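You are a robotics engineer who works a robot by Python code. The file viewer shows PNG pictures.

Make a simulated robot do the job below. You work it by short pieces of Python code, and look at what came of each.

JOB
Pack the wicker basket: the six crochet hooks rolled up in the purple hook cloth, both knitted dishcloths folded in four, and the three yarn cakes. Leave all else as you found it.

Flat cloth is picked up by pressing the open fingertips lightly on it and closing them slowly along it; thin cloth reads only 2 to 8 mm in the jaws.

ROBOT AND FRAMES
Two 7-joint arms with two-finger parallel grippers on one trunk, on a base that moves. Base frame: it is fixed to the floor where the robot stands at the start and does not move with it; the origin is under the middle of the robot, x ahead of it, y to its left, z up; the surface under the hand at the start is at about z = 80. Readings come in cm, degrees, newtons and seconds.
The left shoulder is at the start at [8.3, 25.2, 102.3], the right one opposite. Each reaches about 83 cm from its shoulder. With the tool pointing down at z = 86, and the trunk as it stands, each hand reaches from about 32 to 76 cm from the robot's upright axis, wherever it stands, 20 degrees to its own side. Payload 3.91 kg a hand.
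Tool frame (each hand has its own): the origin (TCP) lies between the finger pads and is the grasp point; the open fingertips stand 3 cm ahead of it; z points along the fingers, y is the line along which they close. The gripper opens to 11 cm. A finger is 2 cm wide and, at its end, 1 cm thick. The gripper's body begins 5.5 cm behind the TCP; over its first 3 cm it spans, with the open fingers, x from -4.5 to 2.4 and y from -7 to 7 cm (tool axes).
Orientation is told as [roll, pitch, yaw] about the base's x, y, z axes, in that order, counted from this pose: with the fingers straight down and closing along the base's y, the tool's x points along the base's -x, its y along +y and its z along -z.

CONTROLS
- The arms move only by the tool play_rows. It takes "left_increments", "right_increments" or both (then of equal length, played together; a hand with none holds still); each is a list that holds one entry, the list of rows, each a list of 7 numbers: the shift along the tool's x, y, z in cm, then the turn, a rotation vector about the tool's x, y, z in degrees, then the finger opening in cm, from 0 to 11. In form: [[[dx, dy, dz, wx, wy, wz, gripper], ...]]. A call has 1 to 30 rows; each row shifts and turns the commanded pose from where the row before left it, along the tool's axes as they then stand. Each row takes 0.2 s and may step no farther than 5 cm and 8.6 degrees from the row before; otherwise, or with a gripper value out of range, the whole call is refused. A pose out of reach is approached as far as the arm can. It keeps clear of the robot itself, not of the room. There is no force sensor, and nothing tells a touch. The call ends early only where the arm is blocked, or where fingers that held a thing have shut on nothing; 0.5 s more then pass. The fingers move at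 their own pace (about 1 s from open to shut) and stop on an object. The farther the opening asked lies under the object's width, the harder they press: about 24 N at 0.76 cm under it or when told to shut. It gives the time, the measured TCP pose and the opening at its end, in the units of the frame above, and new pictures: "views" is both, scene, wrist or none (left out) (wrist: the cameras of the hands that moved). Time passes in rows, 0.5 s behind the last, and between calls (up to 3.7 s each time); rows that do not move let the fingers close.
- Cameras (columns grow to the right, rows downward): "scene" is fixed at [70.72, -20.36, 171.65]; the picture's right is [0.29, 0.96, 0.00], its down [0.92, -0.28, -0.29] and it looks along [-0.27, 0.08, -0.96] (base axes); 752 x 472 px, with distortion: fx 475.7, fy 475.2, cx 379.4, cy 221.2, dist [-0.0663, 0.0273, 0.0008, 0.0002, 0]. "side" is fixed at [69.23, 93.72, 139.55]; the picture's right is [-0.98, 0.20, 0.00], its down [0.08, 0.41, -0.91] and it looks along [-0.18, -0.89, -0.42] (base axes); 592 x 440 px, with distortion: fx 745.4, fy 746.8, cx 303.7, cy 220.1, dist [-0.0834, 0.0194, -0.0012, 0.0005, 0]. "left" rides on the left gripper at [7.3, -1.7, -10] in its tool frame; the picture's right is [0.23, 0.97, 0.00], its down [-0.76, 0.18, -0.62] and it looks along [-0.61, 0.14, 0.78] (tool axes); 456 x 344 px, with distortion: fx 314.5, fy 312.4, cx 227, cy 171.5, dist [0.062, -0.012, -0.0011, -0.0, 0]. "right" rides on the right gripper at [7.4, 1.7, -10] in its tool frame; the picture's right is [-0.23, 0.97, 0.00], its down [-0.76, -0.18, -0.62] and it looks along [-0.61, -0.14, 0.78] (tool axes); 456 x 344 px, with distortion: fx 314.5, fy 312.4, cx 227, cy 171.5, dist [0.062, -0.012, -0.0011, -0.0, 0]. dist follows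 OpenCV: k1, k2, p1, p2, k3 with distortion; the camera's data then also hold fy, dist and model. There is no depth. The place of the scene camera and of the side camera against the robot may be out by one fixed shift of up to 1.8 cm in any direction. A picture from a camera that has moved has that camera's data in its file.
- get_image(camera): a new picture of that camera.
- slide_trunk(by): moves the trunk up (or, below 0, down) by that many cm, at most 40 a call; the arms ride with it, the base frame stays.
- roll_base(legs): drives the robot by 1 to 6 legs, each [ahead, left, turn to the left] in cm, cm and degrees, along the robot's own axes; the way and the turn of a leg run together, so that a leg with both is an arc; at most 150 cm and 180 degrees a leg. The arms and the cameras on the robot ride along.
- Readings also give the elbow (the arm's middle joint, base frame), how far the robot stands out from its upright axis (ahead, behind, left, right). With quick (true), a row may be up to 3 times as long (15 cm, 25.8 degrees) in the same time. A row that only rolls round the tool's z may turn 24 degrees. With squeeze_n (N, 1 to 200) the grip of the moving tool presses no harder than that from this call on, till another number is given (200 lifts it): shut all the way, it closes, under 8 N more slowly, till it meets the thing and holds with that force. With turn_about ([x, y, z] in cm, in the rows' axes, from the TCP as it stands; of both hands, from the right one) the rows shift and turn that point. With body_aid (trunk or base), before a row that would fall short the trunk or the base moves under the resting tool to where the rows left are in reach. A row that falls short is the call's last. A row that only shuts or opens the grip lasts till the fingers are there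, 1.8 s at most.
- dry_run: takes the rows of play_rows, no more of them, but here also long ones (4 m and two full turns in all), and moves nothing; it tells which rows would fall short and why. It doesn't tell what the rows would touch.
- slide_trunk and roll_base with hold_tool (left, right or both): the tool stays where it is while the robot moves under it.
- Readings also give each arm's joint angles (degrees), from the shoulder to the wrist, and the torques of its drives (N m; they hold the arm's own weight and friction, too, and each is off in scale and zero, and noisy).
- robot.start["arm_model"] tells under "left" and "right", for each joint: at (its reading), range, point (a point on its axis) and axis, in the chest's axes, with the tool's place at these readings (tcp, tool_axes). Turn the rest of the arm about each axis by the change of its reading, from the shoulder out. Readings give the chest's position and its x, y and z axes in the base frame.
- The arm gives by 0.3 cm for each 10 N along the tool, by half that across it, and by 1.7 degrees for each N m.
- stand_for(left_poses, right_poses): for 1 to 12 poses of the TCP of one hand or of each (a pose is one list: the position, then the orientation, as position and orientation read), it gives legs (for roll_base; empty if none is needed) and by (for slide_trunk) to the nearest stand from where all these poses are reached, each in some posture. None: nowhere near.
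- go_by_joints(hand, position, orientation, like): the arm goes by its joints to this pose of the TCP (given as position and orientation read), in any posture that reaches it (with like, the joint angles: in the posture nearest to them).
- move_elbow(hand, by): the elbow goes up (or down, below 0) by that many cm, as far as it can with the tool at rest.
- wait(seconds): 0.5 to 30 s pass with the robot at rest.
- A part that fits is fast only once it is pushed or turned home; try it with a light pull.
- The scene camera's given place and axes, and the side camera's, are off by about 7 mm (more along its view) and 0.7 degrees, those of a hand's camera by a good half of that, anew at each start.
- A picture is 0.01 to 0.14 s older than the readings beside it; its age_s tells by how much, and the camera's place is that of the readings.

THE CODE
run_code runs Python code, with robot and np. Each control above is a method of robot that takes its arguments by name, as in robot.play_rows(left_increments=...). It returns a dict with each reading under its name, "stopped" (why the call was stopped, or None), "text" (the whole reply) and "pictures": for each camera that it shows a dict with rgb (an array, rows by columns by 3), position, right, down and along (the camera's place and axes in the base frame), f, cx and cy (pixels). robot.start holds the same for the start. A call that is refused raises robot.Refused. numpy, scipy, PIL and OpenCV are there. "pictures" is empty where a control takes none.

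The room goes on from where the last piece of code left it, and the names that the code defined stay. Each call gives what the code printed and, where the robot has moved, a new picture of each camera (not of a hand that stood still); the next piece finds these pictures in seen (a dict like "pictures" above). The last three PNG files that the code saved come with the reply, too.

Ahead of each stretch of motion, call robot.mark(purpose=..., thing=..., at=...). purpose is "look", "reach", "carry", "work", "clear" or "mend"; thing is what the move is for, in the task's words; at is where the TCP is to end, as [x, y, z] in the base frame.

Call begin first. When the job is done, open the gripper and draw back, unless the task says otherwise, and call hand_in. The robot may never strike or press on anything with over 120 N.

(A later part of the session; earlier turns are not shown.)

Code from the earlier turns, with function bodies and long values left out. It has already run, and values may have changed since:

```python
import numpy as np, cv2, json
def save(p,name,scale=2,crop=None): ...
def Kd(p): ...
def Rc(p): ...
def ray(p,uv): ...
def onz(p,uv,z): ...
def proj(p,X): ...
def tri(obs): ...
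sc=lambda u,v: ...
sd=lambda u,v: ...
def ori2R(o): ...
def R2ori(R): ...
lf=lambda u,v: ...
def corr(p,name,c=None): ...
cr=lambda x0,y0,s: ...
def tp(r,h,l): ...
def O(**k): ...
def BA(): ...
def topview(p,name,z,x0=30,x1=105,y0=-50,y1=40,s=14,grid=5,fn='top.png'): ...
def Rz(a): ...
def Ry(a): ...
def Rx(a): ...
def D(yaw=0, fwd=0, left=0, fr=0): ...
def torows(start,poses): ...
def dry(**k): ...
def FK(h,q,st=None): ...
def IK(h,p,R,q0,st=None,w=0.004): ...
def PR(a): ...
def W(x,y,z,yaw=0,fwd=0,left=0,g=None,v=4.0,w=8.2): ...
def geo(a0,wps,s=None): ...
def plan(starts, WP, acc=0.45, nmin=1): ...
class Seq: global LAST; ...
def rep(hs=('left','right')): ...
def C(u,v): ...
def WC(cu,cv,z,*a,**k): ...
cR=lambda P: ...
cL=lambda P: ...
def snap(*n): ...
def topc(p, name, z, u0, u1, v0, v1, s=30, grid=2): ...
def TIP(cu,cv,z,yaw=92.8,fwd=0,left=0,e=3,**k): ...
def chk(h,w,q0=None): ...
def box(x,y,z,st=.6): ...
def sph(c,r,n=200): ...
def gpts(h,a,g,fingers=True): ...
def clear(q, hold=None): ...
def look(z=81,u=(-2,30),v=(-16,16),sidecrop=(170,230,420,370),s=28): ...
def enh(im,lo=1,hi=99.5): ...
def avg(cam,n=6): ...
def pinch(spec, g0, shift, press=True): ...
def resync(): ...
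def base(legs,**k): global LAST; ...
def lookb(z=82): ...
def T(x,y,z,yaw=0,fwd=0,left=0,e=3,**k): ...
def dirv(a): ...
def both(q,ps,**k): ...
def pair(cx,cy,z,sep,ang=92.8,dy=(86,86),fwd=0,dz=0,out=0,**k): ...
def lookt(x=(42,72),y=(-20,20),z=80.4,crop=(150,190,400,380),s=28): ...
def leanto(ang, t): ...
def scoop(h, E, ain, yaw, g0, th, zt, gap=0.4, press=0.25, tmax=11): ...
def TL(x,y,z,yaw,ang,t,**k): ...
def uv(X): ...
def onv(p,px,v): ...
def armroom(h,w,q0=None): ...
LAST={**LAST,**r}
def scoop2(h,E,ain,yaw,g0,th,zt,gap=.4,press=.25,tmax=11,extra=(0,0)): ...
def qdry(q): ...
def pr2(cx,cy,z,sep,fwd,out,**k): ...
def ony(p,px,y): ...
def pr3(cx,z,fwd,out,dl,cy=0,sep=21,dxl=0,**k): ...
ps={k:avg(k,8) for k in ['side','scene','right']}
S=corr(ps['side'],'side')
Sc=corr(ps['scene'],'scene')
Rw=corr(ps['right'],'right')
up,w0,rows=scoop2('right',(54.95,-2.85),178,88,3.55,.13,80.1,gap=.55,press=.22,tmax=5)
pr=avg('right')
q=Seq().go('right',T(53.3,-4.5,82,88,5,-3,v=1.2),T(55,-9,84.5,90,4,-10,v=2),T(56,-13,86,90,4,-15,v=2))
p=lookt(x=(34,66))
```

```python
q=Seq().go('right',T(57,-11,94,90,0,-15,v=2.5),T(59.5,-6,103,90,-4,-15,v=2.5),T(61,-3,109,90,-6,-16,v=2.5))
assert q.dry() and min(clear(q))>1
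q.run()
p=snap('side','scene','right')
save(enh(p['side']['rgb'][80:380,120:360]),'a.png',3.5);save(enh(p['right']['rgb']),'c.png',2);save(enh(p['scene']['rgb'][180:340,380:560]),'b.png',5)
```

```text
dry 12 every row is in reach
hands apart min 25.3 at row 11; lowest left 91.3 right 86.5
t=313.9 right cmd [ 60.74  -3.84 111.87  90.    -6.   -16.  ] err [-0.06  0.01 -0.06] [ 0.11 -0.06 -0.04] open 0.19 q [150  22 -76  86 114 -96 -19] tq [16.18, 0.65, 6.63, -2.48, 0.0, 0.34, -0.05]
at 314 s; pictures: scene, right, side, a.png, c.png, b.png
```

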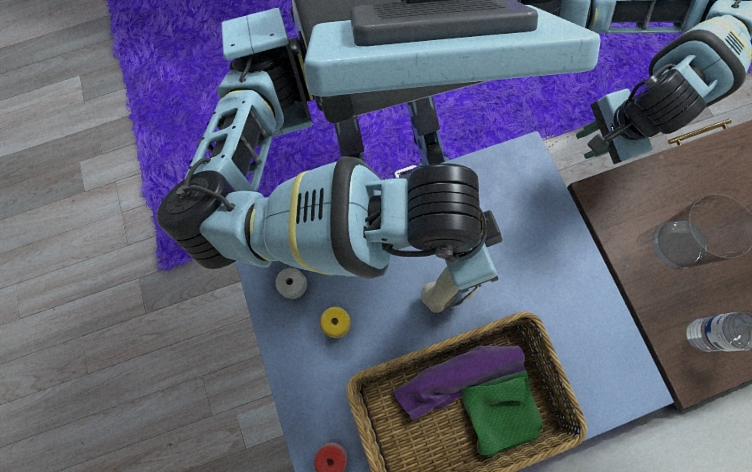

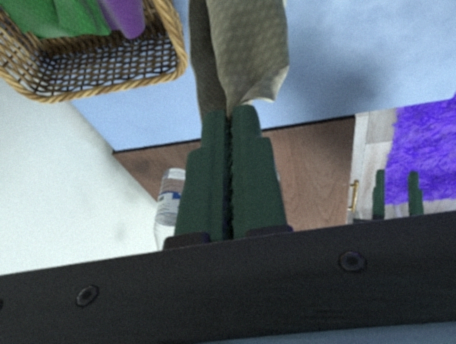

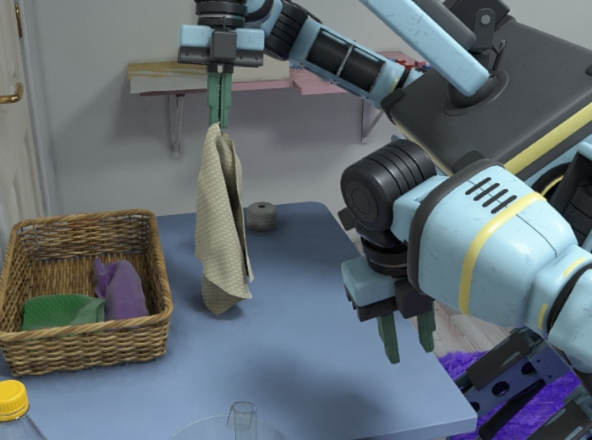

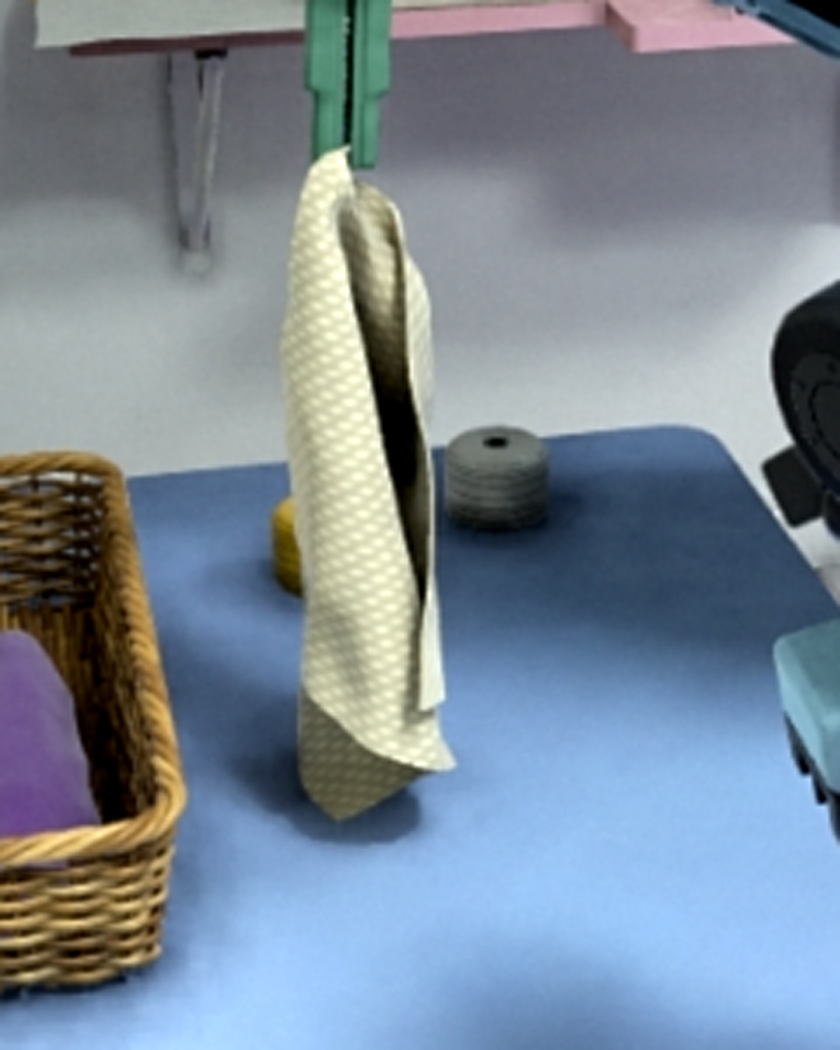

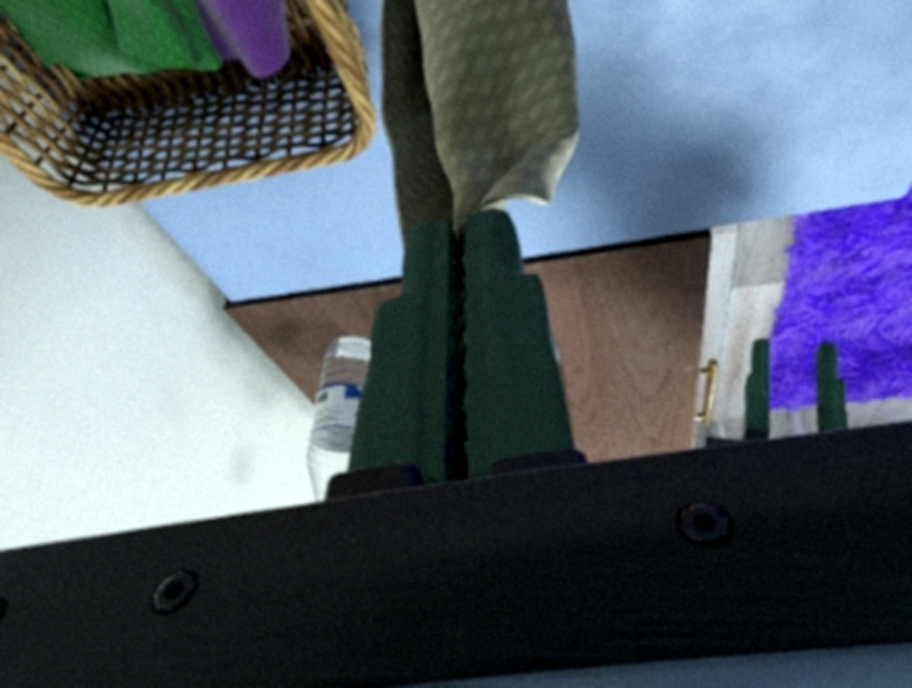

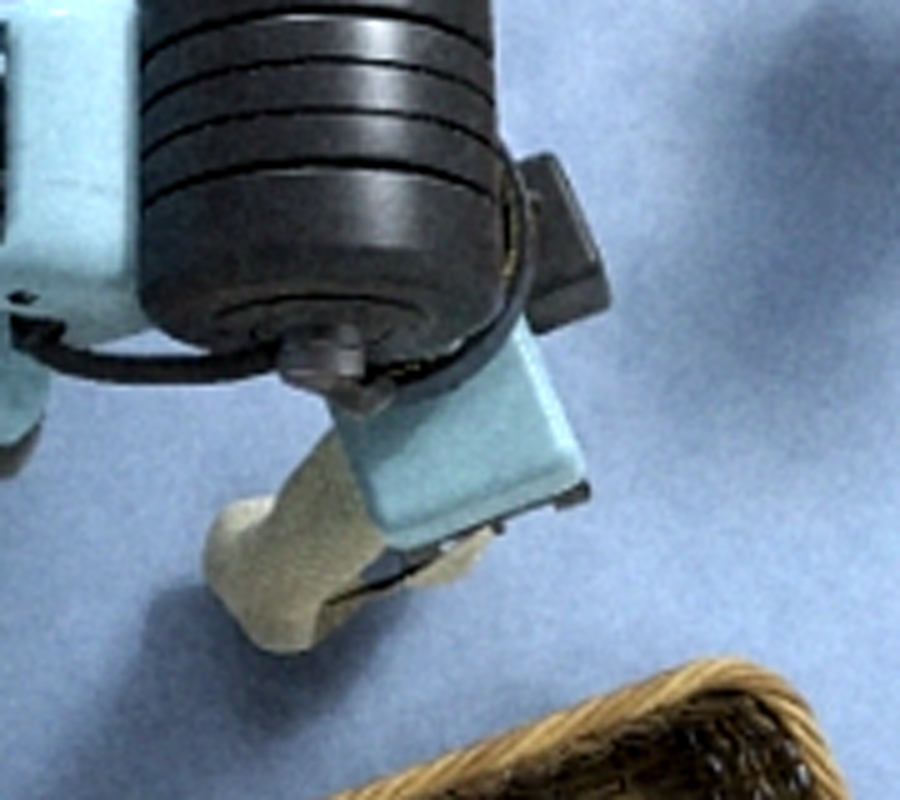

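```python
S=corr(p['side'],'side')
for y in (-3,0,2): print(ony(S,(250,299.4),y),ony(S,(245,282),y),ony(S,(217,314),y))
q=Seq().both([T(51,22,92,92.8,6,28,g=3.5,v=3),T(59,11,91,92.8,0,48,g=3.5,v=2.5)],[T(61.5,-4,111,55,-6,-16,v=2),T(62,-5,112,20,-6,-16,v=2)])
assert q.dry() and min(clear(q))>1
armroom('left',T(59,11,91,92.8,0,48))
robot.mark(purpose='mend',thing='beige dishcloth',at=[60.0,3.0,90.0])
q.run()
p=snap('side','scene','left')
save(enh(p['side']['rgb'][80:380,120:360]),'a.png',3.5);save(enh(p['left']['rgb']),'c.png',2.4);save(enh(p['scene']['rgb'][180:340,380:560]),'b.png',5)
```

```text
[57.1 -3.  81.6] [57.7 -3.  84.7] [62.1 -3.  79.6]
[57.4 -0.  83.4] [58.1  0.  86.4] [62.3  0.  81.5]
[57.6  2.  84.6] [58.3  2.  87.5] [62.5  2.  82.7]
dry 11 every row is in reach
hands apart min 18.9 at row 10; lowest left 90.3 right 108.8
left err 0.00 q [127.  57. -86. 115. -60.  53. -37.] elbow [ 39.  52. 103.] wrist [ 58.  27. 106.] axis-jug 13.8 bottle 26.2
t=320.3 left cmd [58.89 13.23 93.01 92.8   0.   48.  ] err [-0.08 -0.04 -0.04] [ 0.19  0.21 -0.22] open 3.49 q [129  57 -89 115 -58  52 -38] tq [12.75, -0.81, 7.28, -0.33, 0.29, -0.91, 0.28]
t=320.3 right cmd [ 61.74  -5.84 114.87  20.    -6.   -16.  ] err [-0.06  0.03 -0.07] [-0.05 -0.1  -0.01] open 0.19 q [158  23 -84  80 121 -95  44] tq [15.79, 0.53, 7.14, -2.88, 0.08, 0.18, -0.1]
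at 320 s; pictures: scene, right, left, side, a.png, c.png, b.png
```

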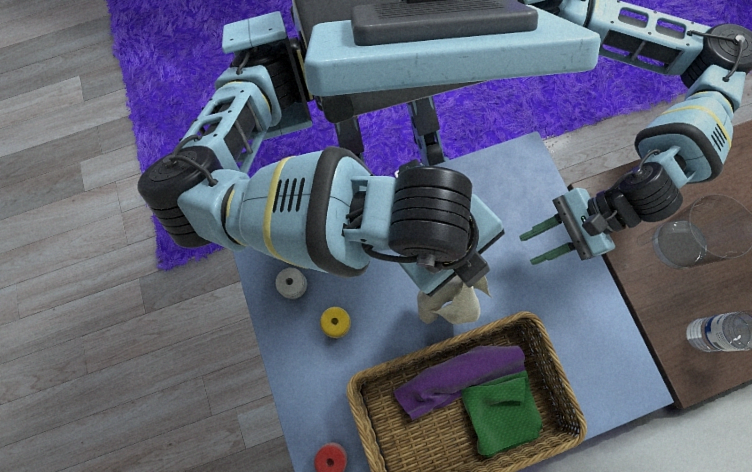

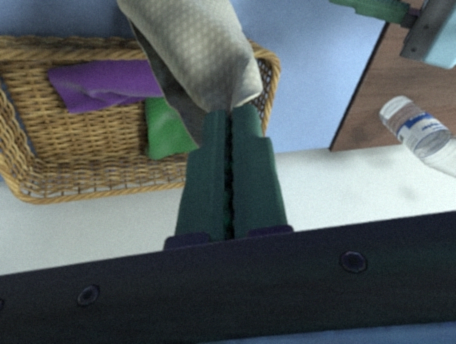

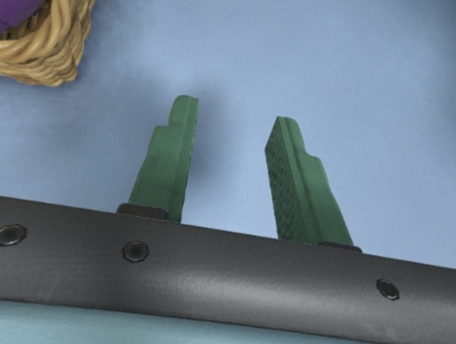

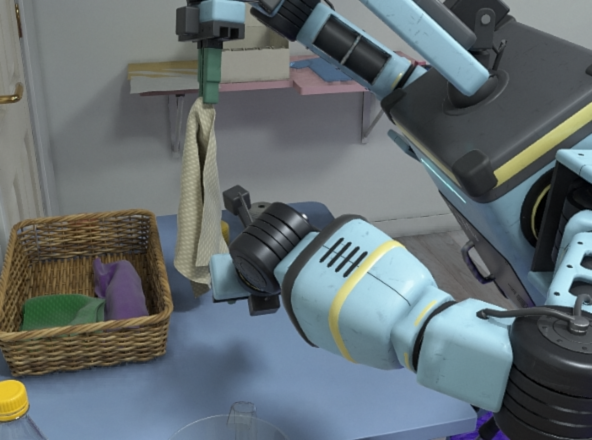

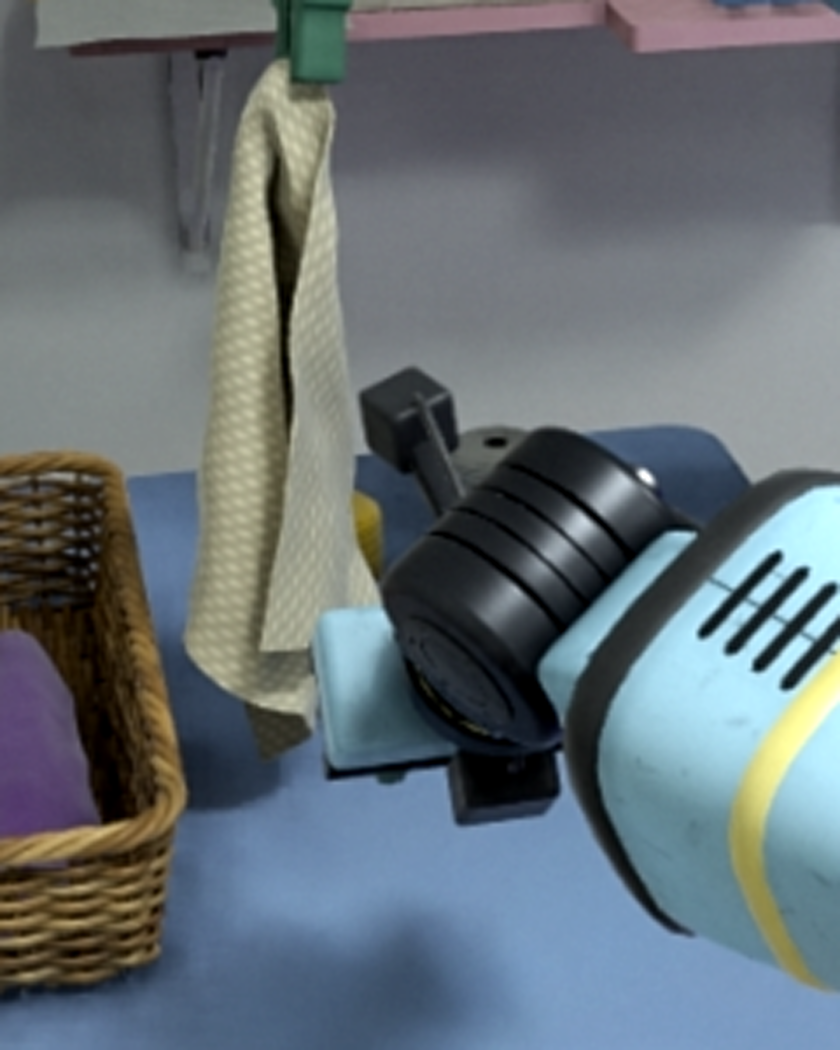

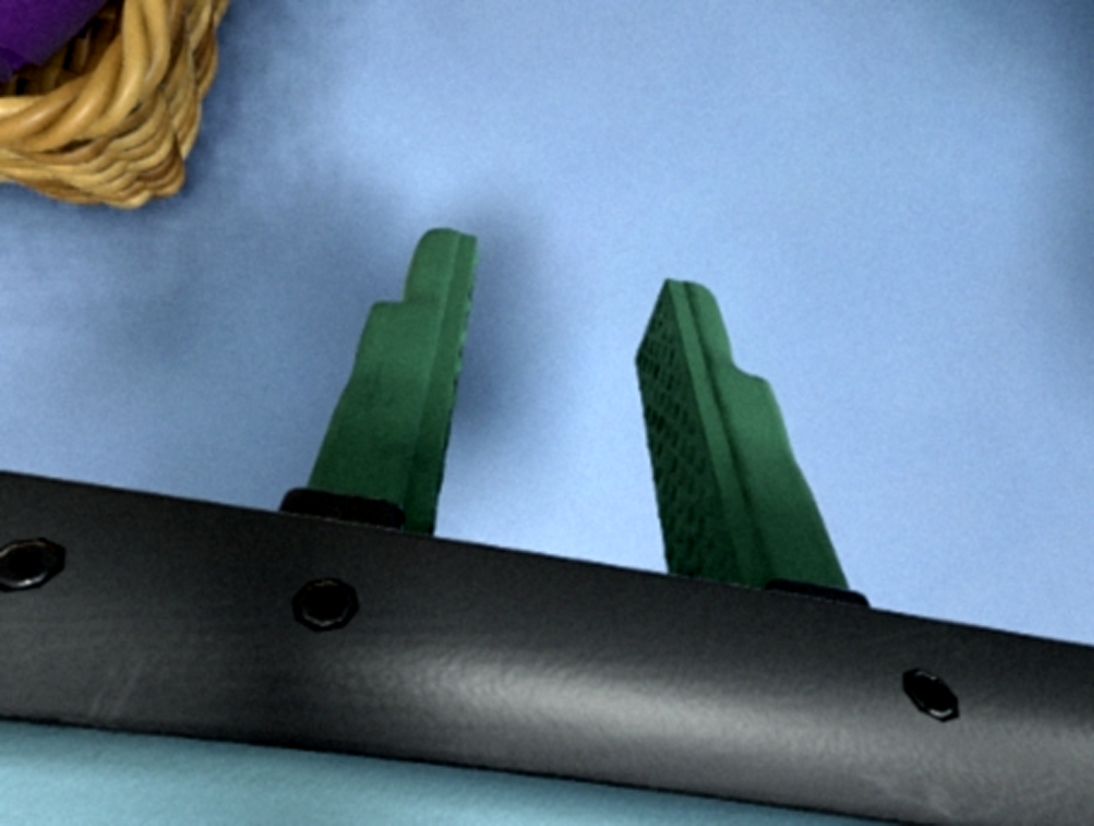

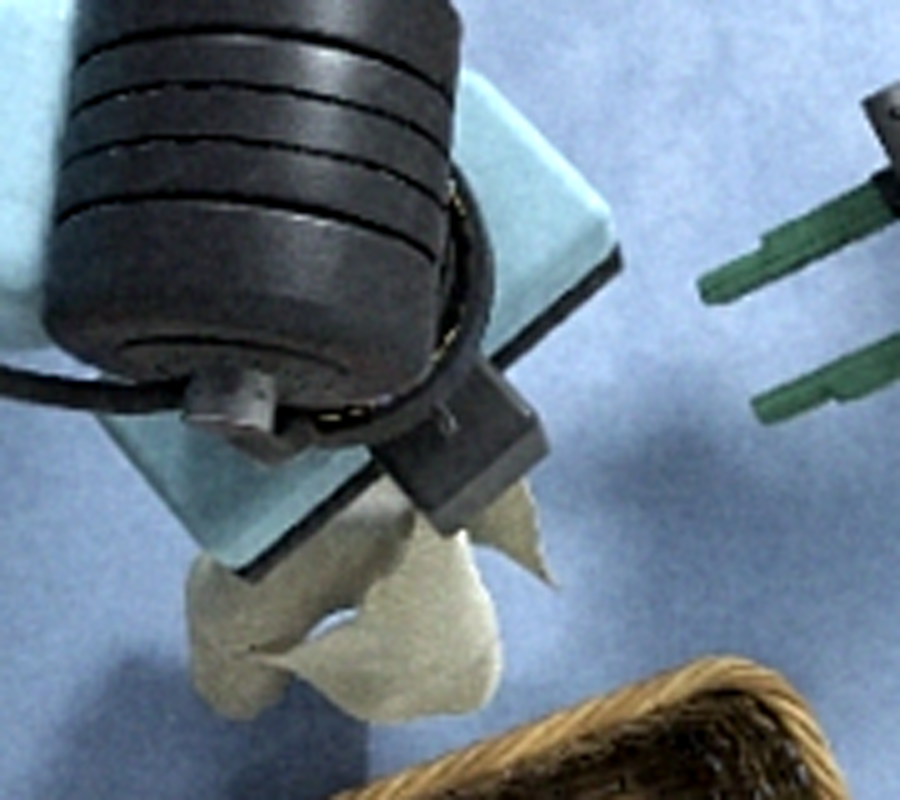

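```python
ps={k:avg(k,8) for k in ['side','scene','right']};S=corr(ps['side'],'side');Sc=corr(ps['scene'],'scene');Rw=corr(ps['right'],'right')
save(enh(ps['scene']['rgb'][265:335,405:505]),'a.png',11)
save(enh(ps['side']['rgb'][200:310,160:240]),'b.png',10)
save(enh(ps['right']['rgb'][0:170,100:290]),'c.png',5)
X,e=tri([(S,(194.5,265.5)),(Sc,(491,296.8))]);print('L2',X,e)
for y in (-4,-2,0): 
    Y=ony(S,(208,289),y);print('L1',Y,((proj(Sc,Y)[0]-[405,265]+.5)*11).round())
for y in (-2,-1,0,1,2): 
    Y=ony(S,(209,264),y);Z=ony(S,(199.5,240),y);print('bottom edge',Y,((proj(Sc,Y)[0]-[405,265]+.5)*11).round(),'up edge',Z,((proj(Sc,Z)[0]-[405,265]+.5)*11).round())
```

```text
L2 [65.12  1.97 90.84] [0.11, 0.11]
L1 [63.2 -4.  83.5] [490. 417.]
L1 [63.3 -2.  84.7] [614. 379.]
L1 [63.4  0.  85.8] [740. 341.]
bottom edge [63.  -2.  88.8] [649. 325.] up edge [64.1 -2.  92.8] [716. 354.]
bottom edge [63.  -1.  89.3] [713. 302.] up edge [64.2 -1.  93.2] [785. 337.]
bottom edge [63.1  0.  89.8] [780. 285.] up edge [64.2  0.  93.7] [853. 313.]
bottom edge [63.2  1.  90.4] [848. 267.] up edge [64.3  1.  94.2] [925. 296.]
bottom edge [63.2  2.  90.9] [914. 244.] up edge [64.3  2.  94.7] [994. 271.]
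at 321 s; pictures: a.png, b.png, c.png
```

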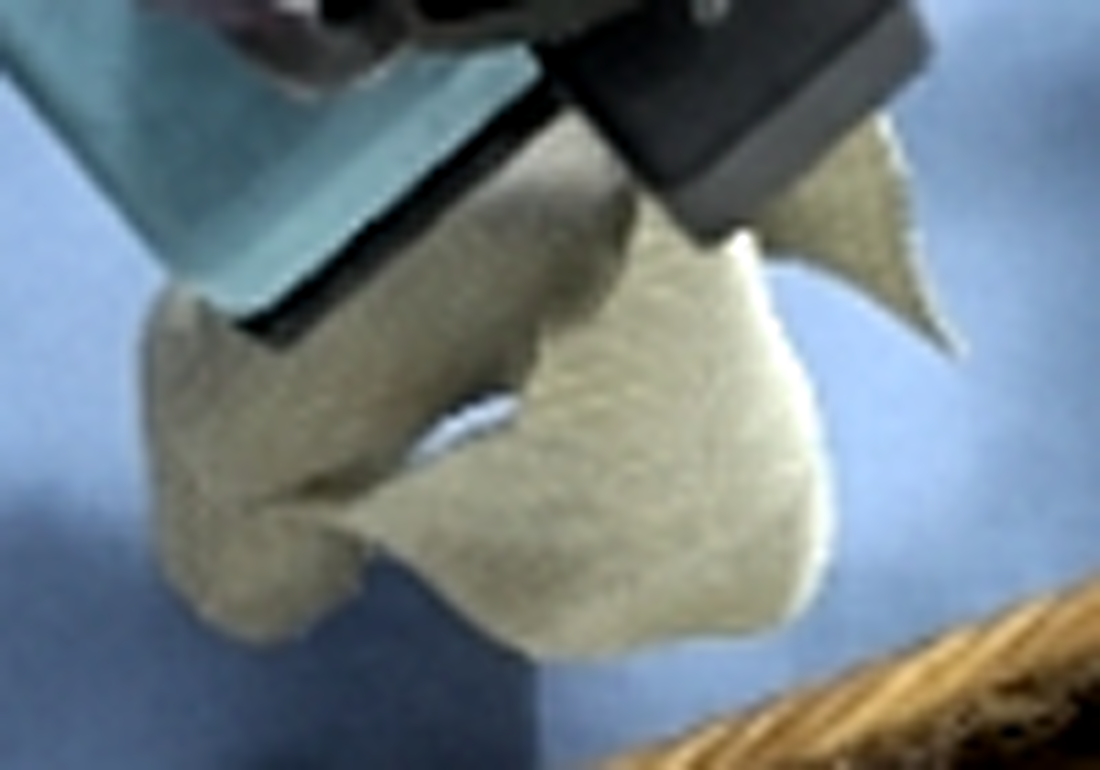

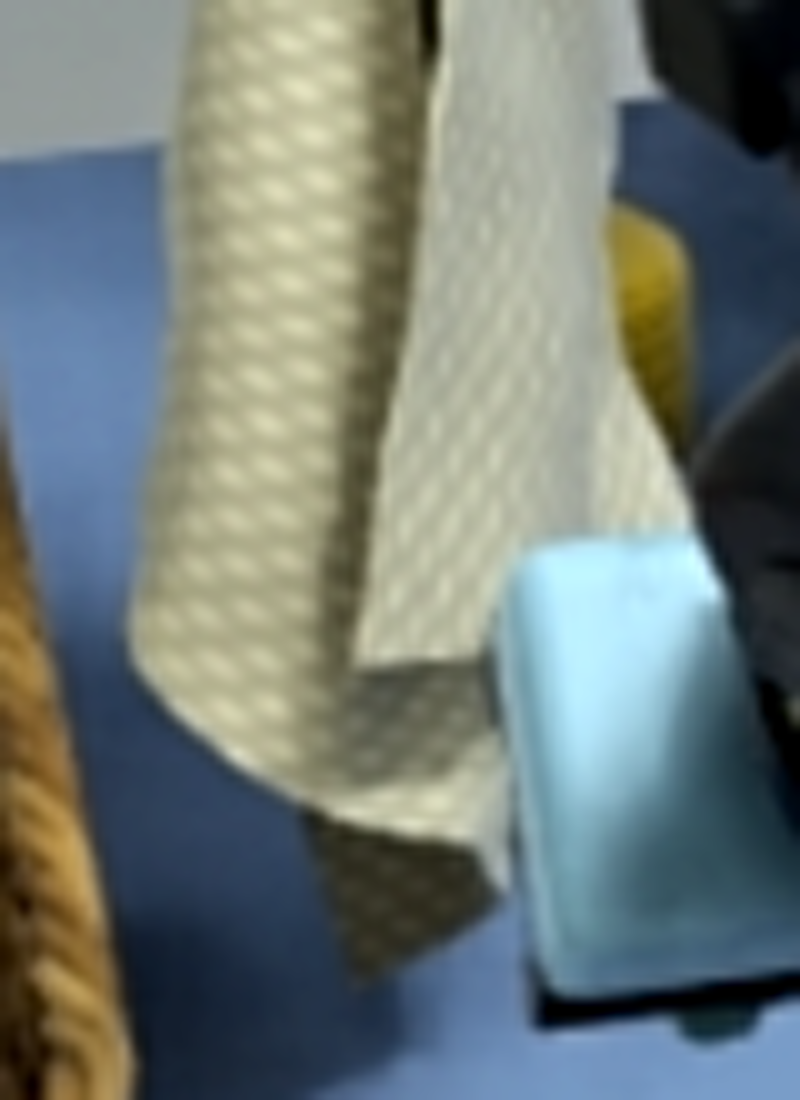

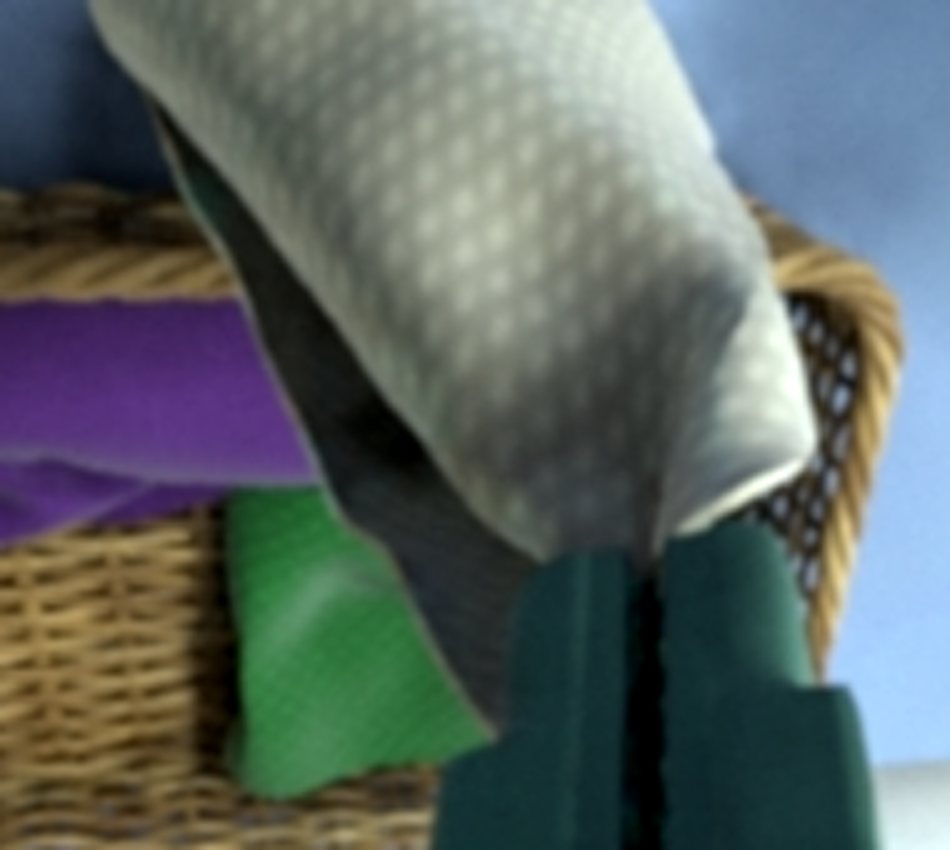

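```python
L2=np.array([65.12,1.97,90.84]);ang=30;t=48
def flapw(inw,dz,off,back=0,**k):
    p=L2+np.r_[-dirv(ang)*inw+dirv(ang+90)*off,dz]+back*np.r_[dirv(ang)*np.sin(np.radians(t)),np.cos(np.radians(t))]
    return TL(*p,ang,ang,t,**k)
pre=flapw(1.9,0,.2,4.2,v=1.8);goal=flapw(1.9,0,.2,0,v=1.0)
q=Seq().go('left',TL(65,9.5,93.5,62,62,47,g=2.5,v=2.2),pre)
q2=Seq();q2.r['left']=list(q.r['left']);q2.go('left',goal)
ok=q2.dry();d=clear(q2);armroom('left',goal)
P=np.vstack([gpts('left',a,g) for a,g in q2.r['left']]);print(P[P[:,0]>67][:,2].min())
assert ok and min(d)>1
q.run()
p=snap('side','scene','left')
save(enh(p['side']['rgb'][80:380,60:300]),'a.png',3.5);save(enh(p['left']['rgb']),'c.png',2.4);save(enh(p['scene']['rgb'][240:360,410:570]),'b.png',6)
print(proj(corr(p['left'],'left'),[L2,[63.2,.9,90.3],[64.3,1,94.2]])*2.4)
```

```text
dry 15 every row is in reach
hands apart min 8.6 at row 14; lowest left 90.0 right 111.6
left err 0.01 q [125.  11. -84.  54. -46. 104. -90.] elbow [ 52.  29. 103.] wrist [ 77.  10. 106.] axis-jug 16.1 bottle 26.5
91.76108528775677
t=323.8 left cmd [67.91  3.97 95.7  30.   42.69 21.94] err [-0.06  0.03 -0.02] [ 0.04 -0.05 -0.04] open 2.48 q [129   6 -85  40 -46 111 -96] tq [20.14, -0.18, 4.53, 0.93, 0.69, -0.32, 0.31]
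[[532.89 279.27]
 [554.85 203.  ]
 [567.3  164.88]]
at 324 s; pictures: scene, left, side, a.png, c.png, b.png
```

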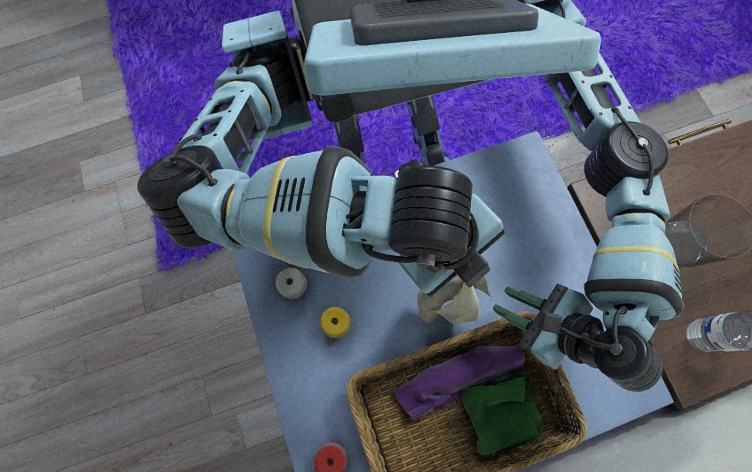

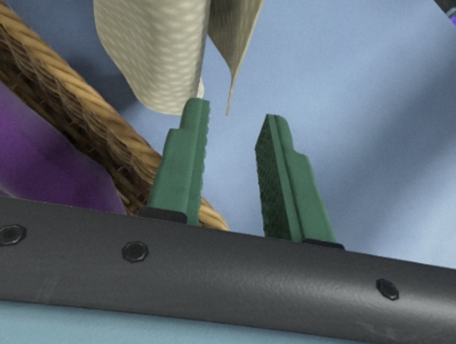

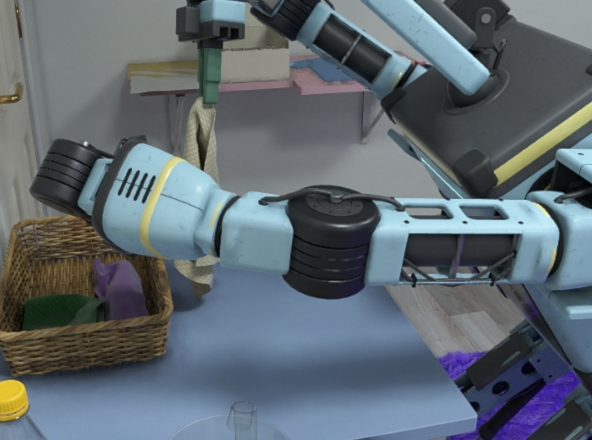

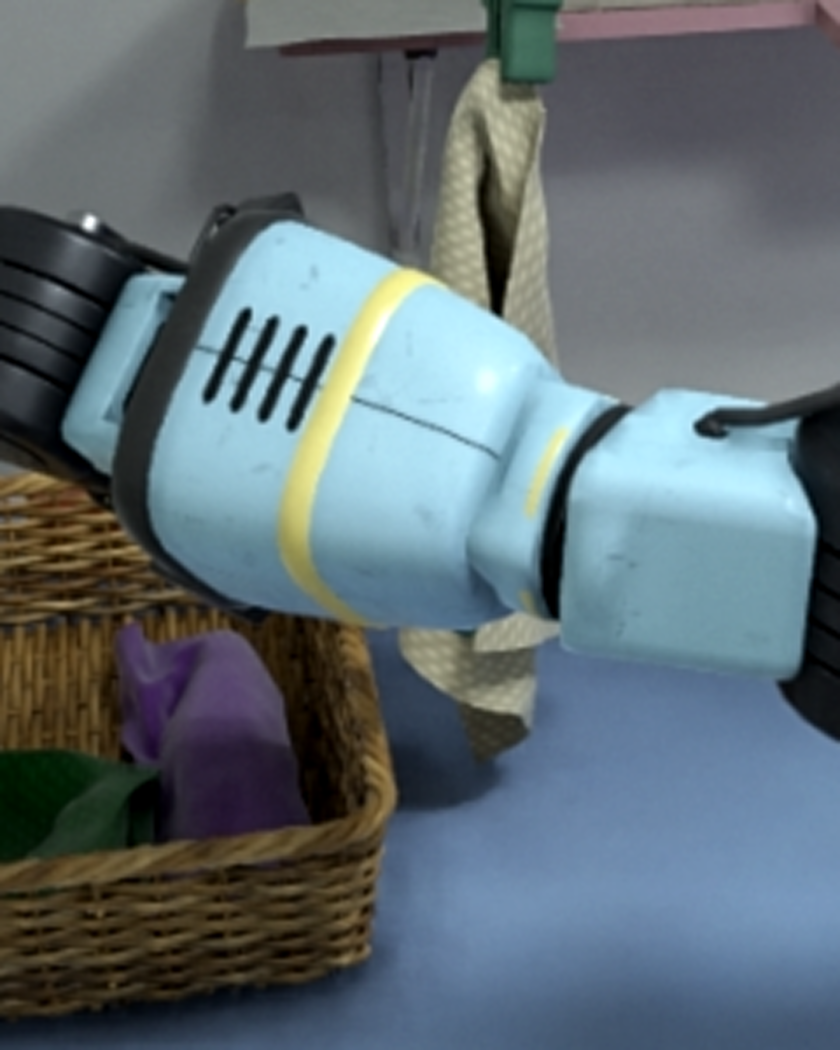

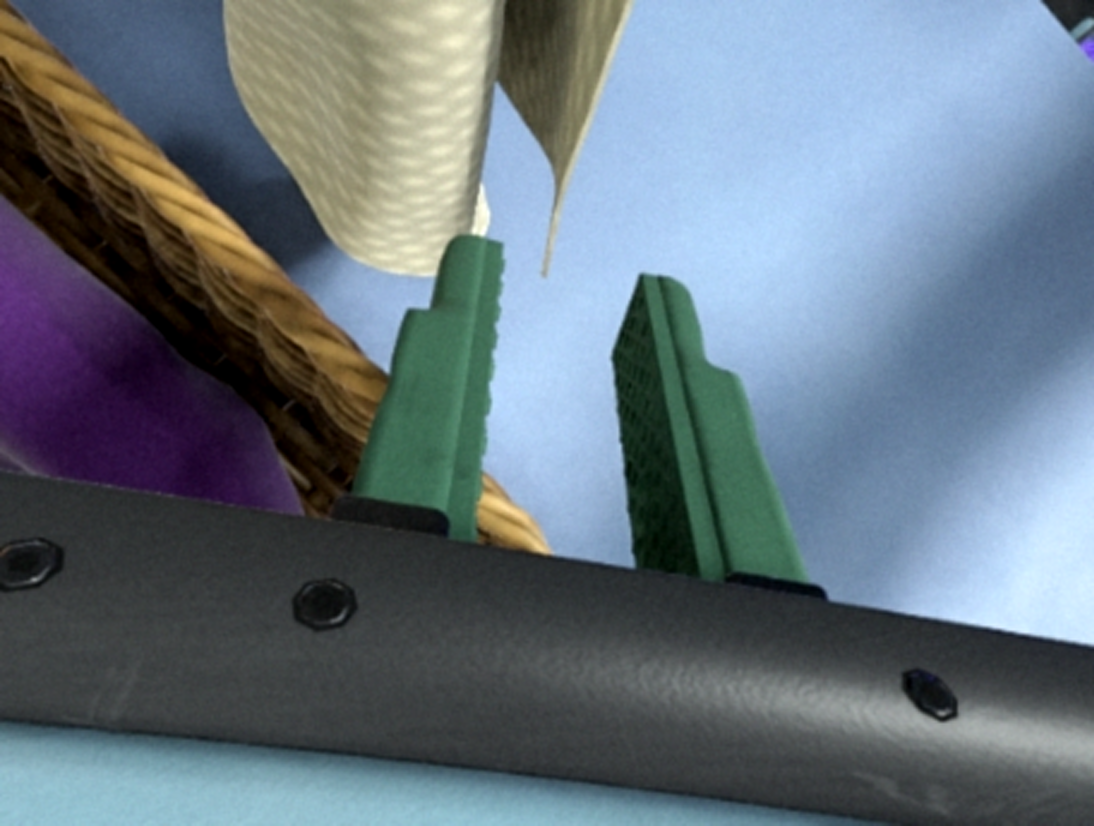

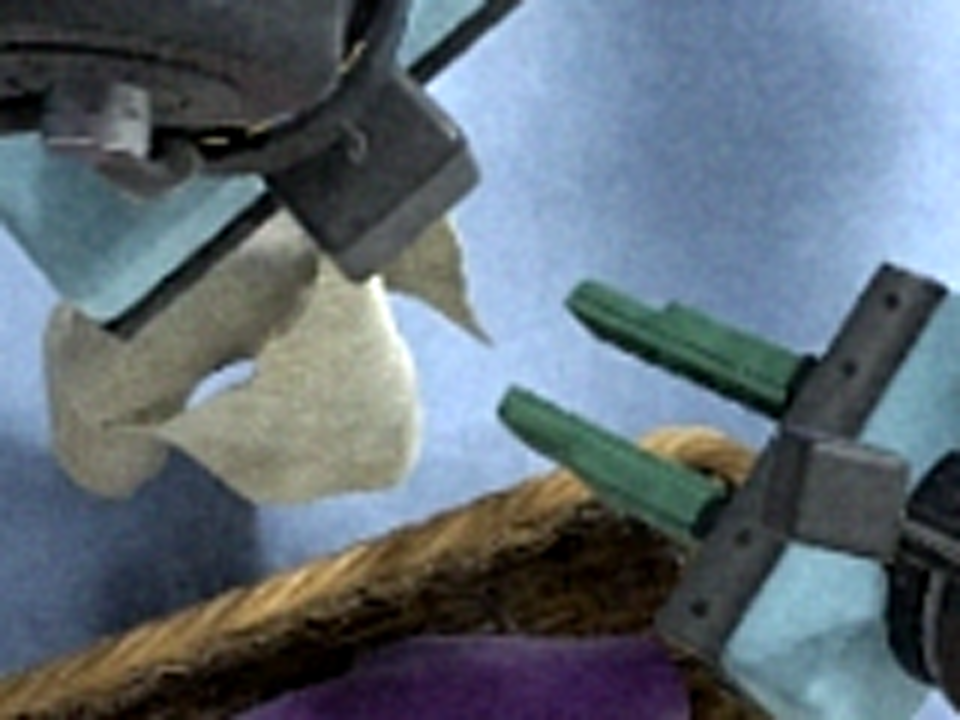

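```python
q=Seq().go('left',flapw(2.1,-.25,.3,0,v=1.0)).ramp('left',[1.6,.8,0,0,0])
assert q.dry() and min(clear(q))>1
q.run(squeeze_n=24)
p=snap('side','scene','left')
save(enh(p['left']['rgb']),'c.png',2.4);save(enh(p['scene']['rgb'][240:360,410:570]),'b.png',6)
```

```text
dry 11 every row is in reach
hands apart min 8.6 at row 5; lowest left 89.7 right 111.6
t=327.1 left cmd [64.98  2.39 92.64 30.   42.69 21.94] err [-0.15  0.02  0.  ] [ 0.12 -0.25  0.13] open 0.19 q [125  12 -84  56 -46 103 -90] tq [19.05, -1.31, 5.85, 1.29, 0.74, -0.24, 0.26]
at 327 s; pictures: scene, left, side, c.png, b.png
```

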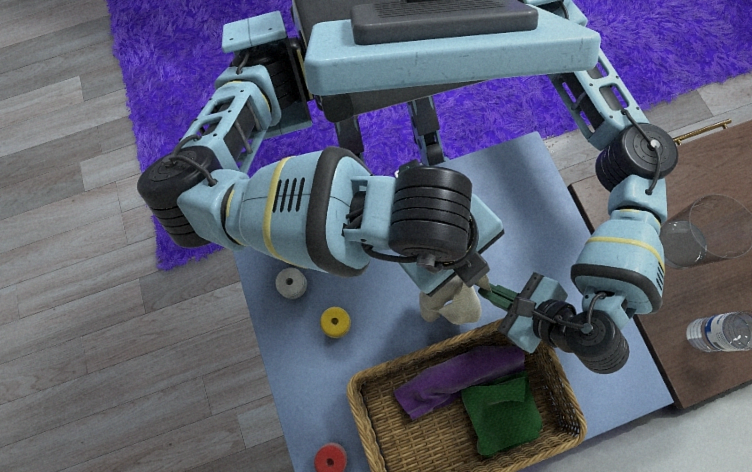

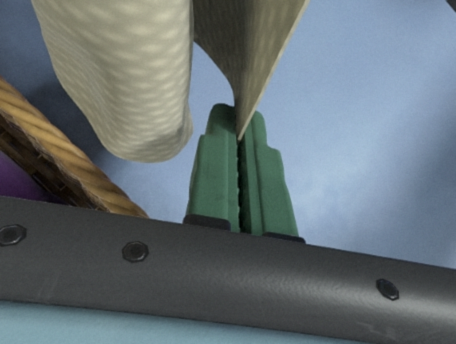

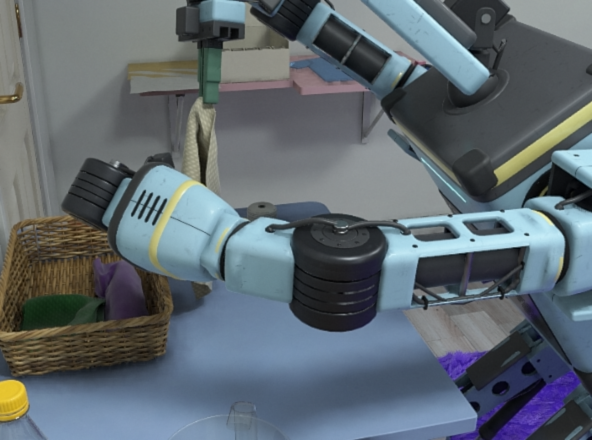

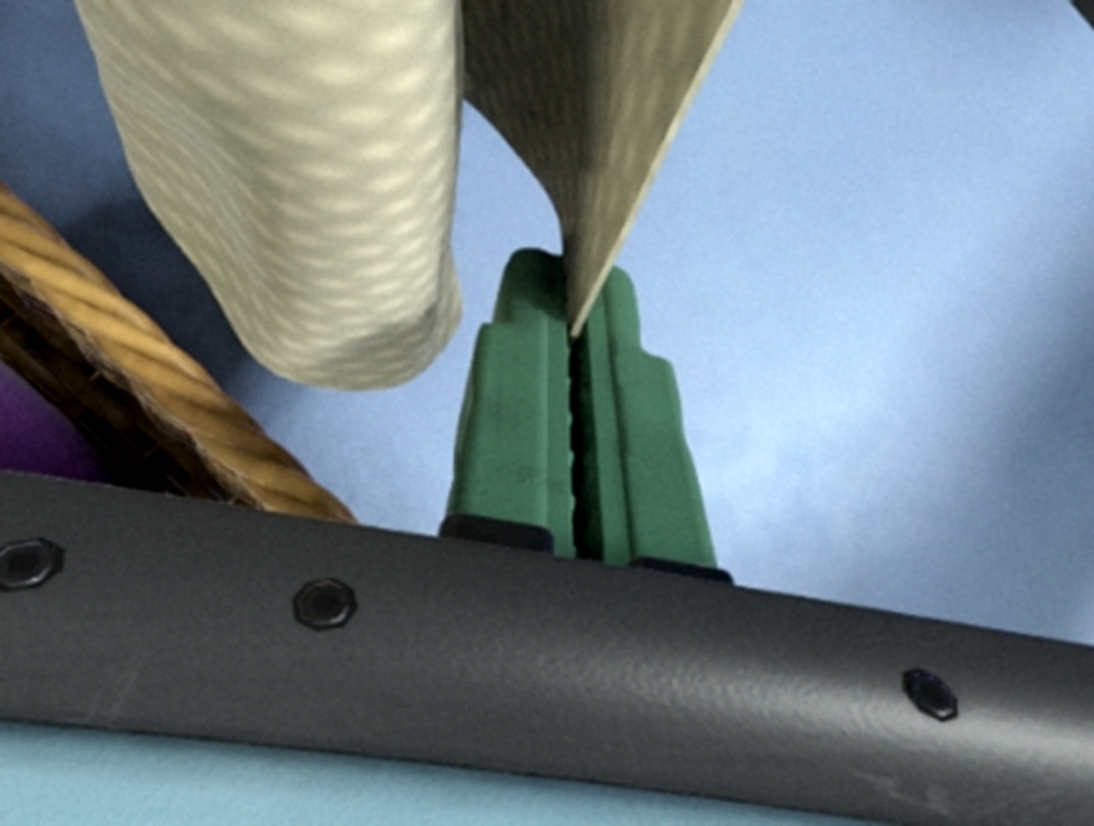

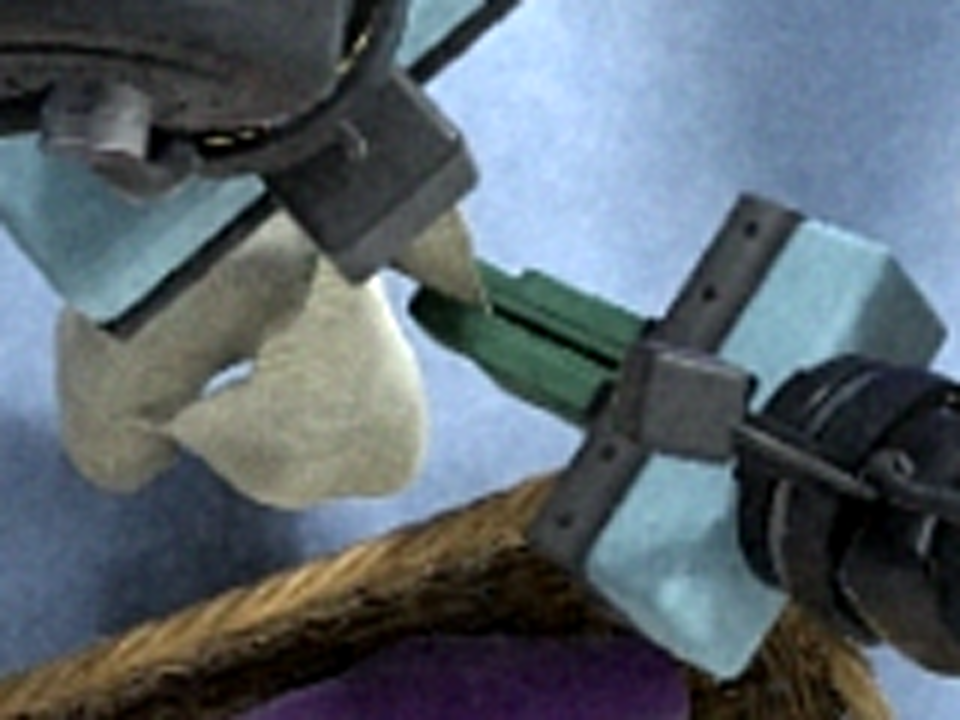

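```python
for yr in (-60,-50,-40):
    q=Seq().both([TL(62,6.5,94.5,55,58,40,v=2),TL(60.5,9.5,101,80,88,26,v=2),T(60.3,10.3,106.3,92.8,-7,14,v=2)],[T(61.8,-6.3,111.3,-5,-6,-16,v=2),T(61.5,-8.8,108.8,(yr-5)/2-5,-6,-17,v=2),T(61.3,-10.2,106.5,yr,-7,-18,v=2)])
    ok,t_=qdry(q);print(yr,ok,t_[:200]);d=clear(q)
    tips={h:np.array([a[:3]+PR(a)[:,2]*3 for a,g in q.r[h]]) for h in q.r};print(np.linalg.norm(tips['left']-tips['right'],axis=1).round(1))
    if ok and min(d)>1.5: break
assert ok and min(d)>1.5
robot.mark(purpose='work',thing='beige dishcloth',at=[60.5,0.0,109.3])
q.run()
p=snap('side','scene','left','right')
save(enh(p['side']['rgb'][80:380,120:360]),'a.png',3.5);save(np.hstack([enh(p['left']['rgb']),enh(p['right']['rgb'])]),'c.png',1.6);save(enh(p['scene']['rgb'][190:340,400:610]),'b.png',5)
```

```text
-60 True dry 12 every row is in reach

hands apart min 8.7 at row 0; lowest left 90.0 right 106.0
[22.3 22.1 21.7 21.3 20.9 20.5 20.2 20.  19.8 19.9 20.3 20.5]
t=330.2 left cmd [ 59.91  11.01 109.19  92.8   -7.    14.  ] err [-0.06 -0.09 -0.02] [0.19 0.11 0.31] open 0.19 q [154  34 -85  97 -64  92 -20] tq [14.59, -0.68, 6.28, -3.03, 0.0, -0.17, 0.31]
t=330.2 right cmd [ 61.   -11.14 109.33 -60.    -7.   -18.  ] err [-0.02  0.07 -0.07] [ 0.3   0.02 -0.17] open 0.19 q [154  36 -86  95 119 -88 124] tq [15.24, -0.61, 7.11, -3.76, -0.14, -0.02, -0.1]
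at 330 s; pictures: scene, right, left, side, a.png, c.png, b.png
```

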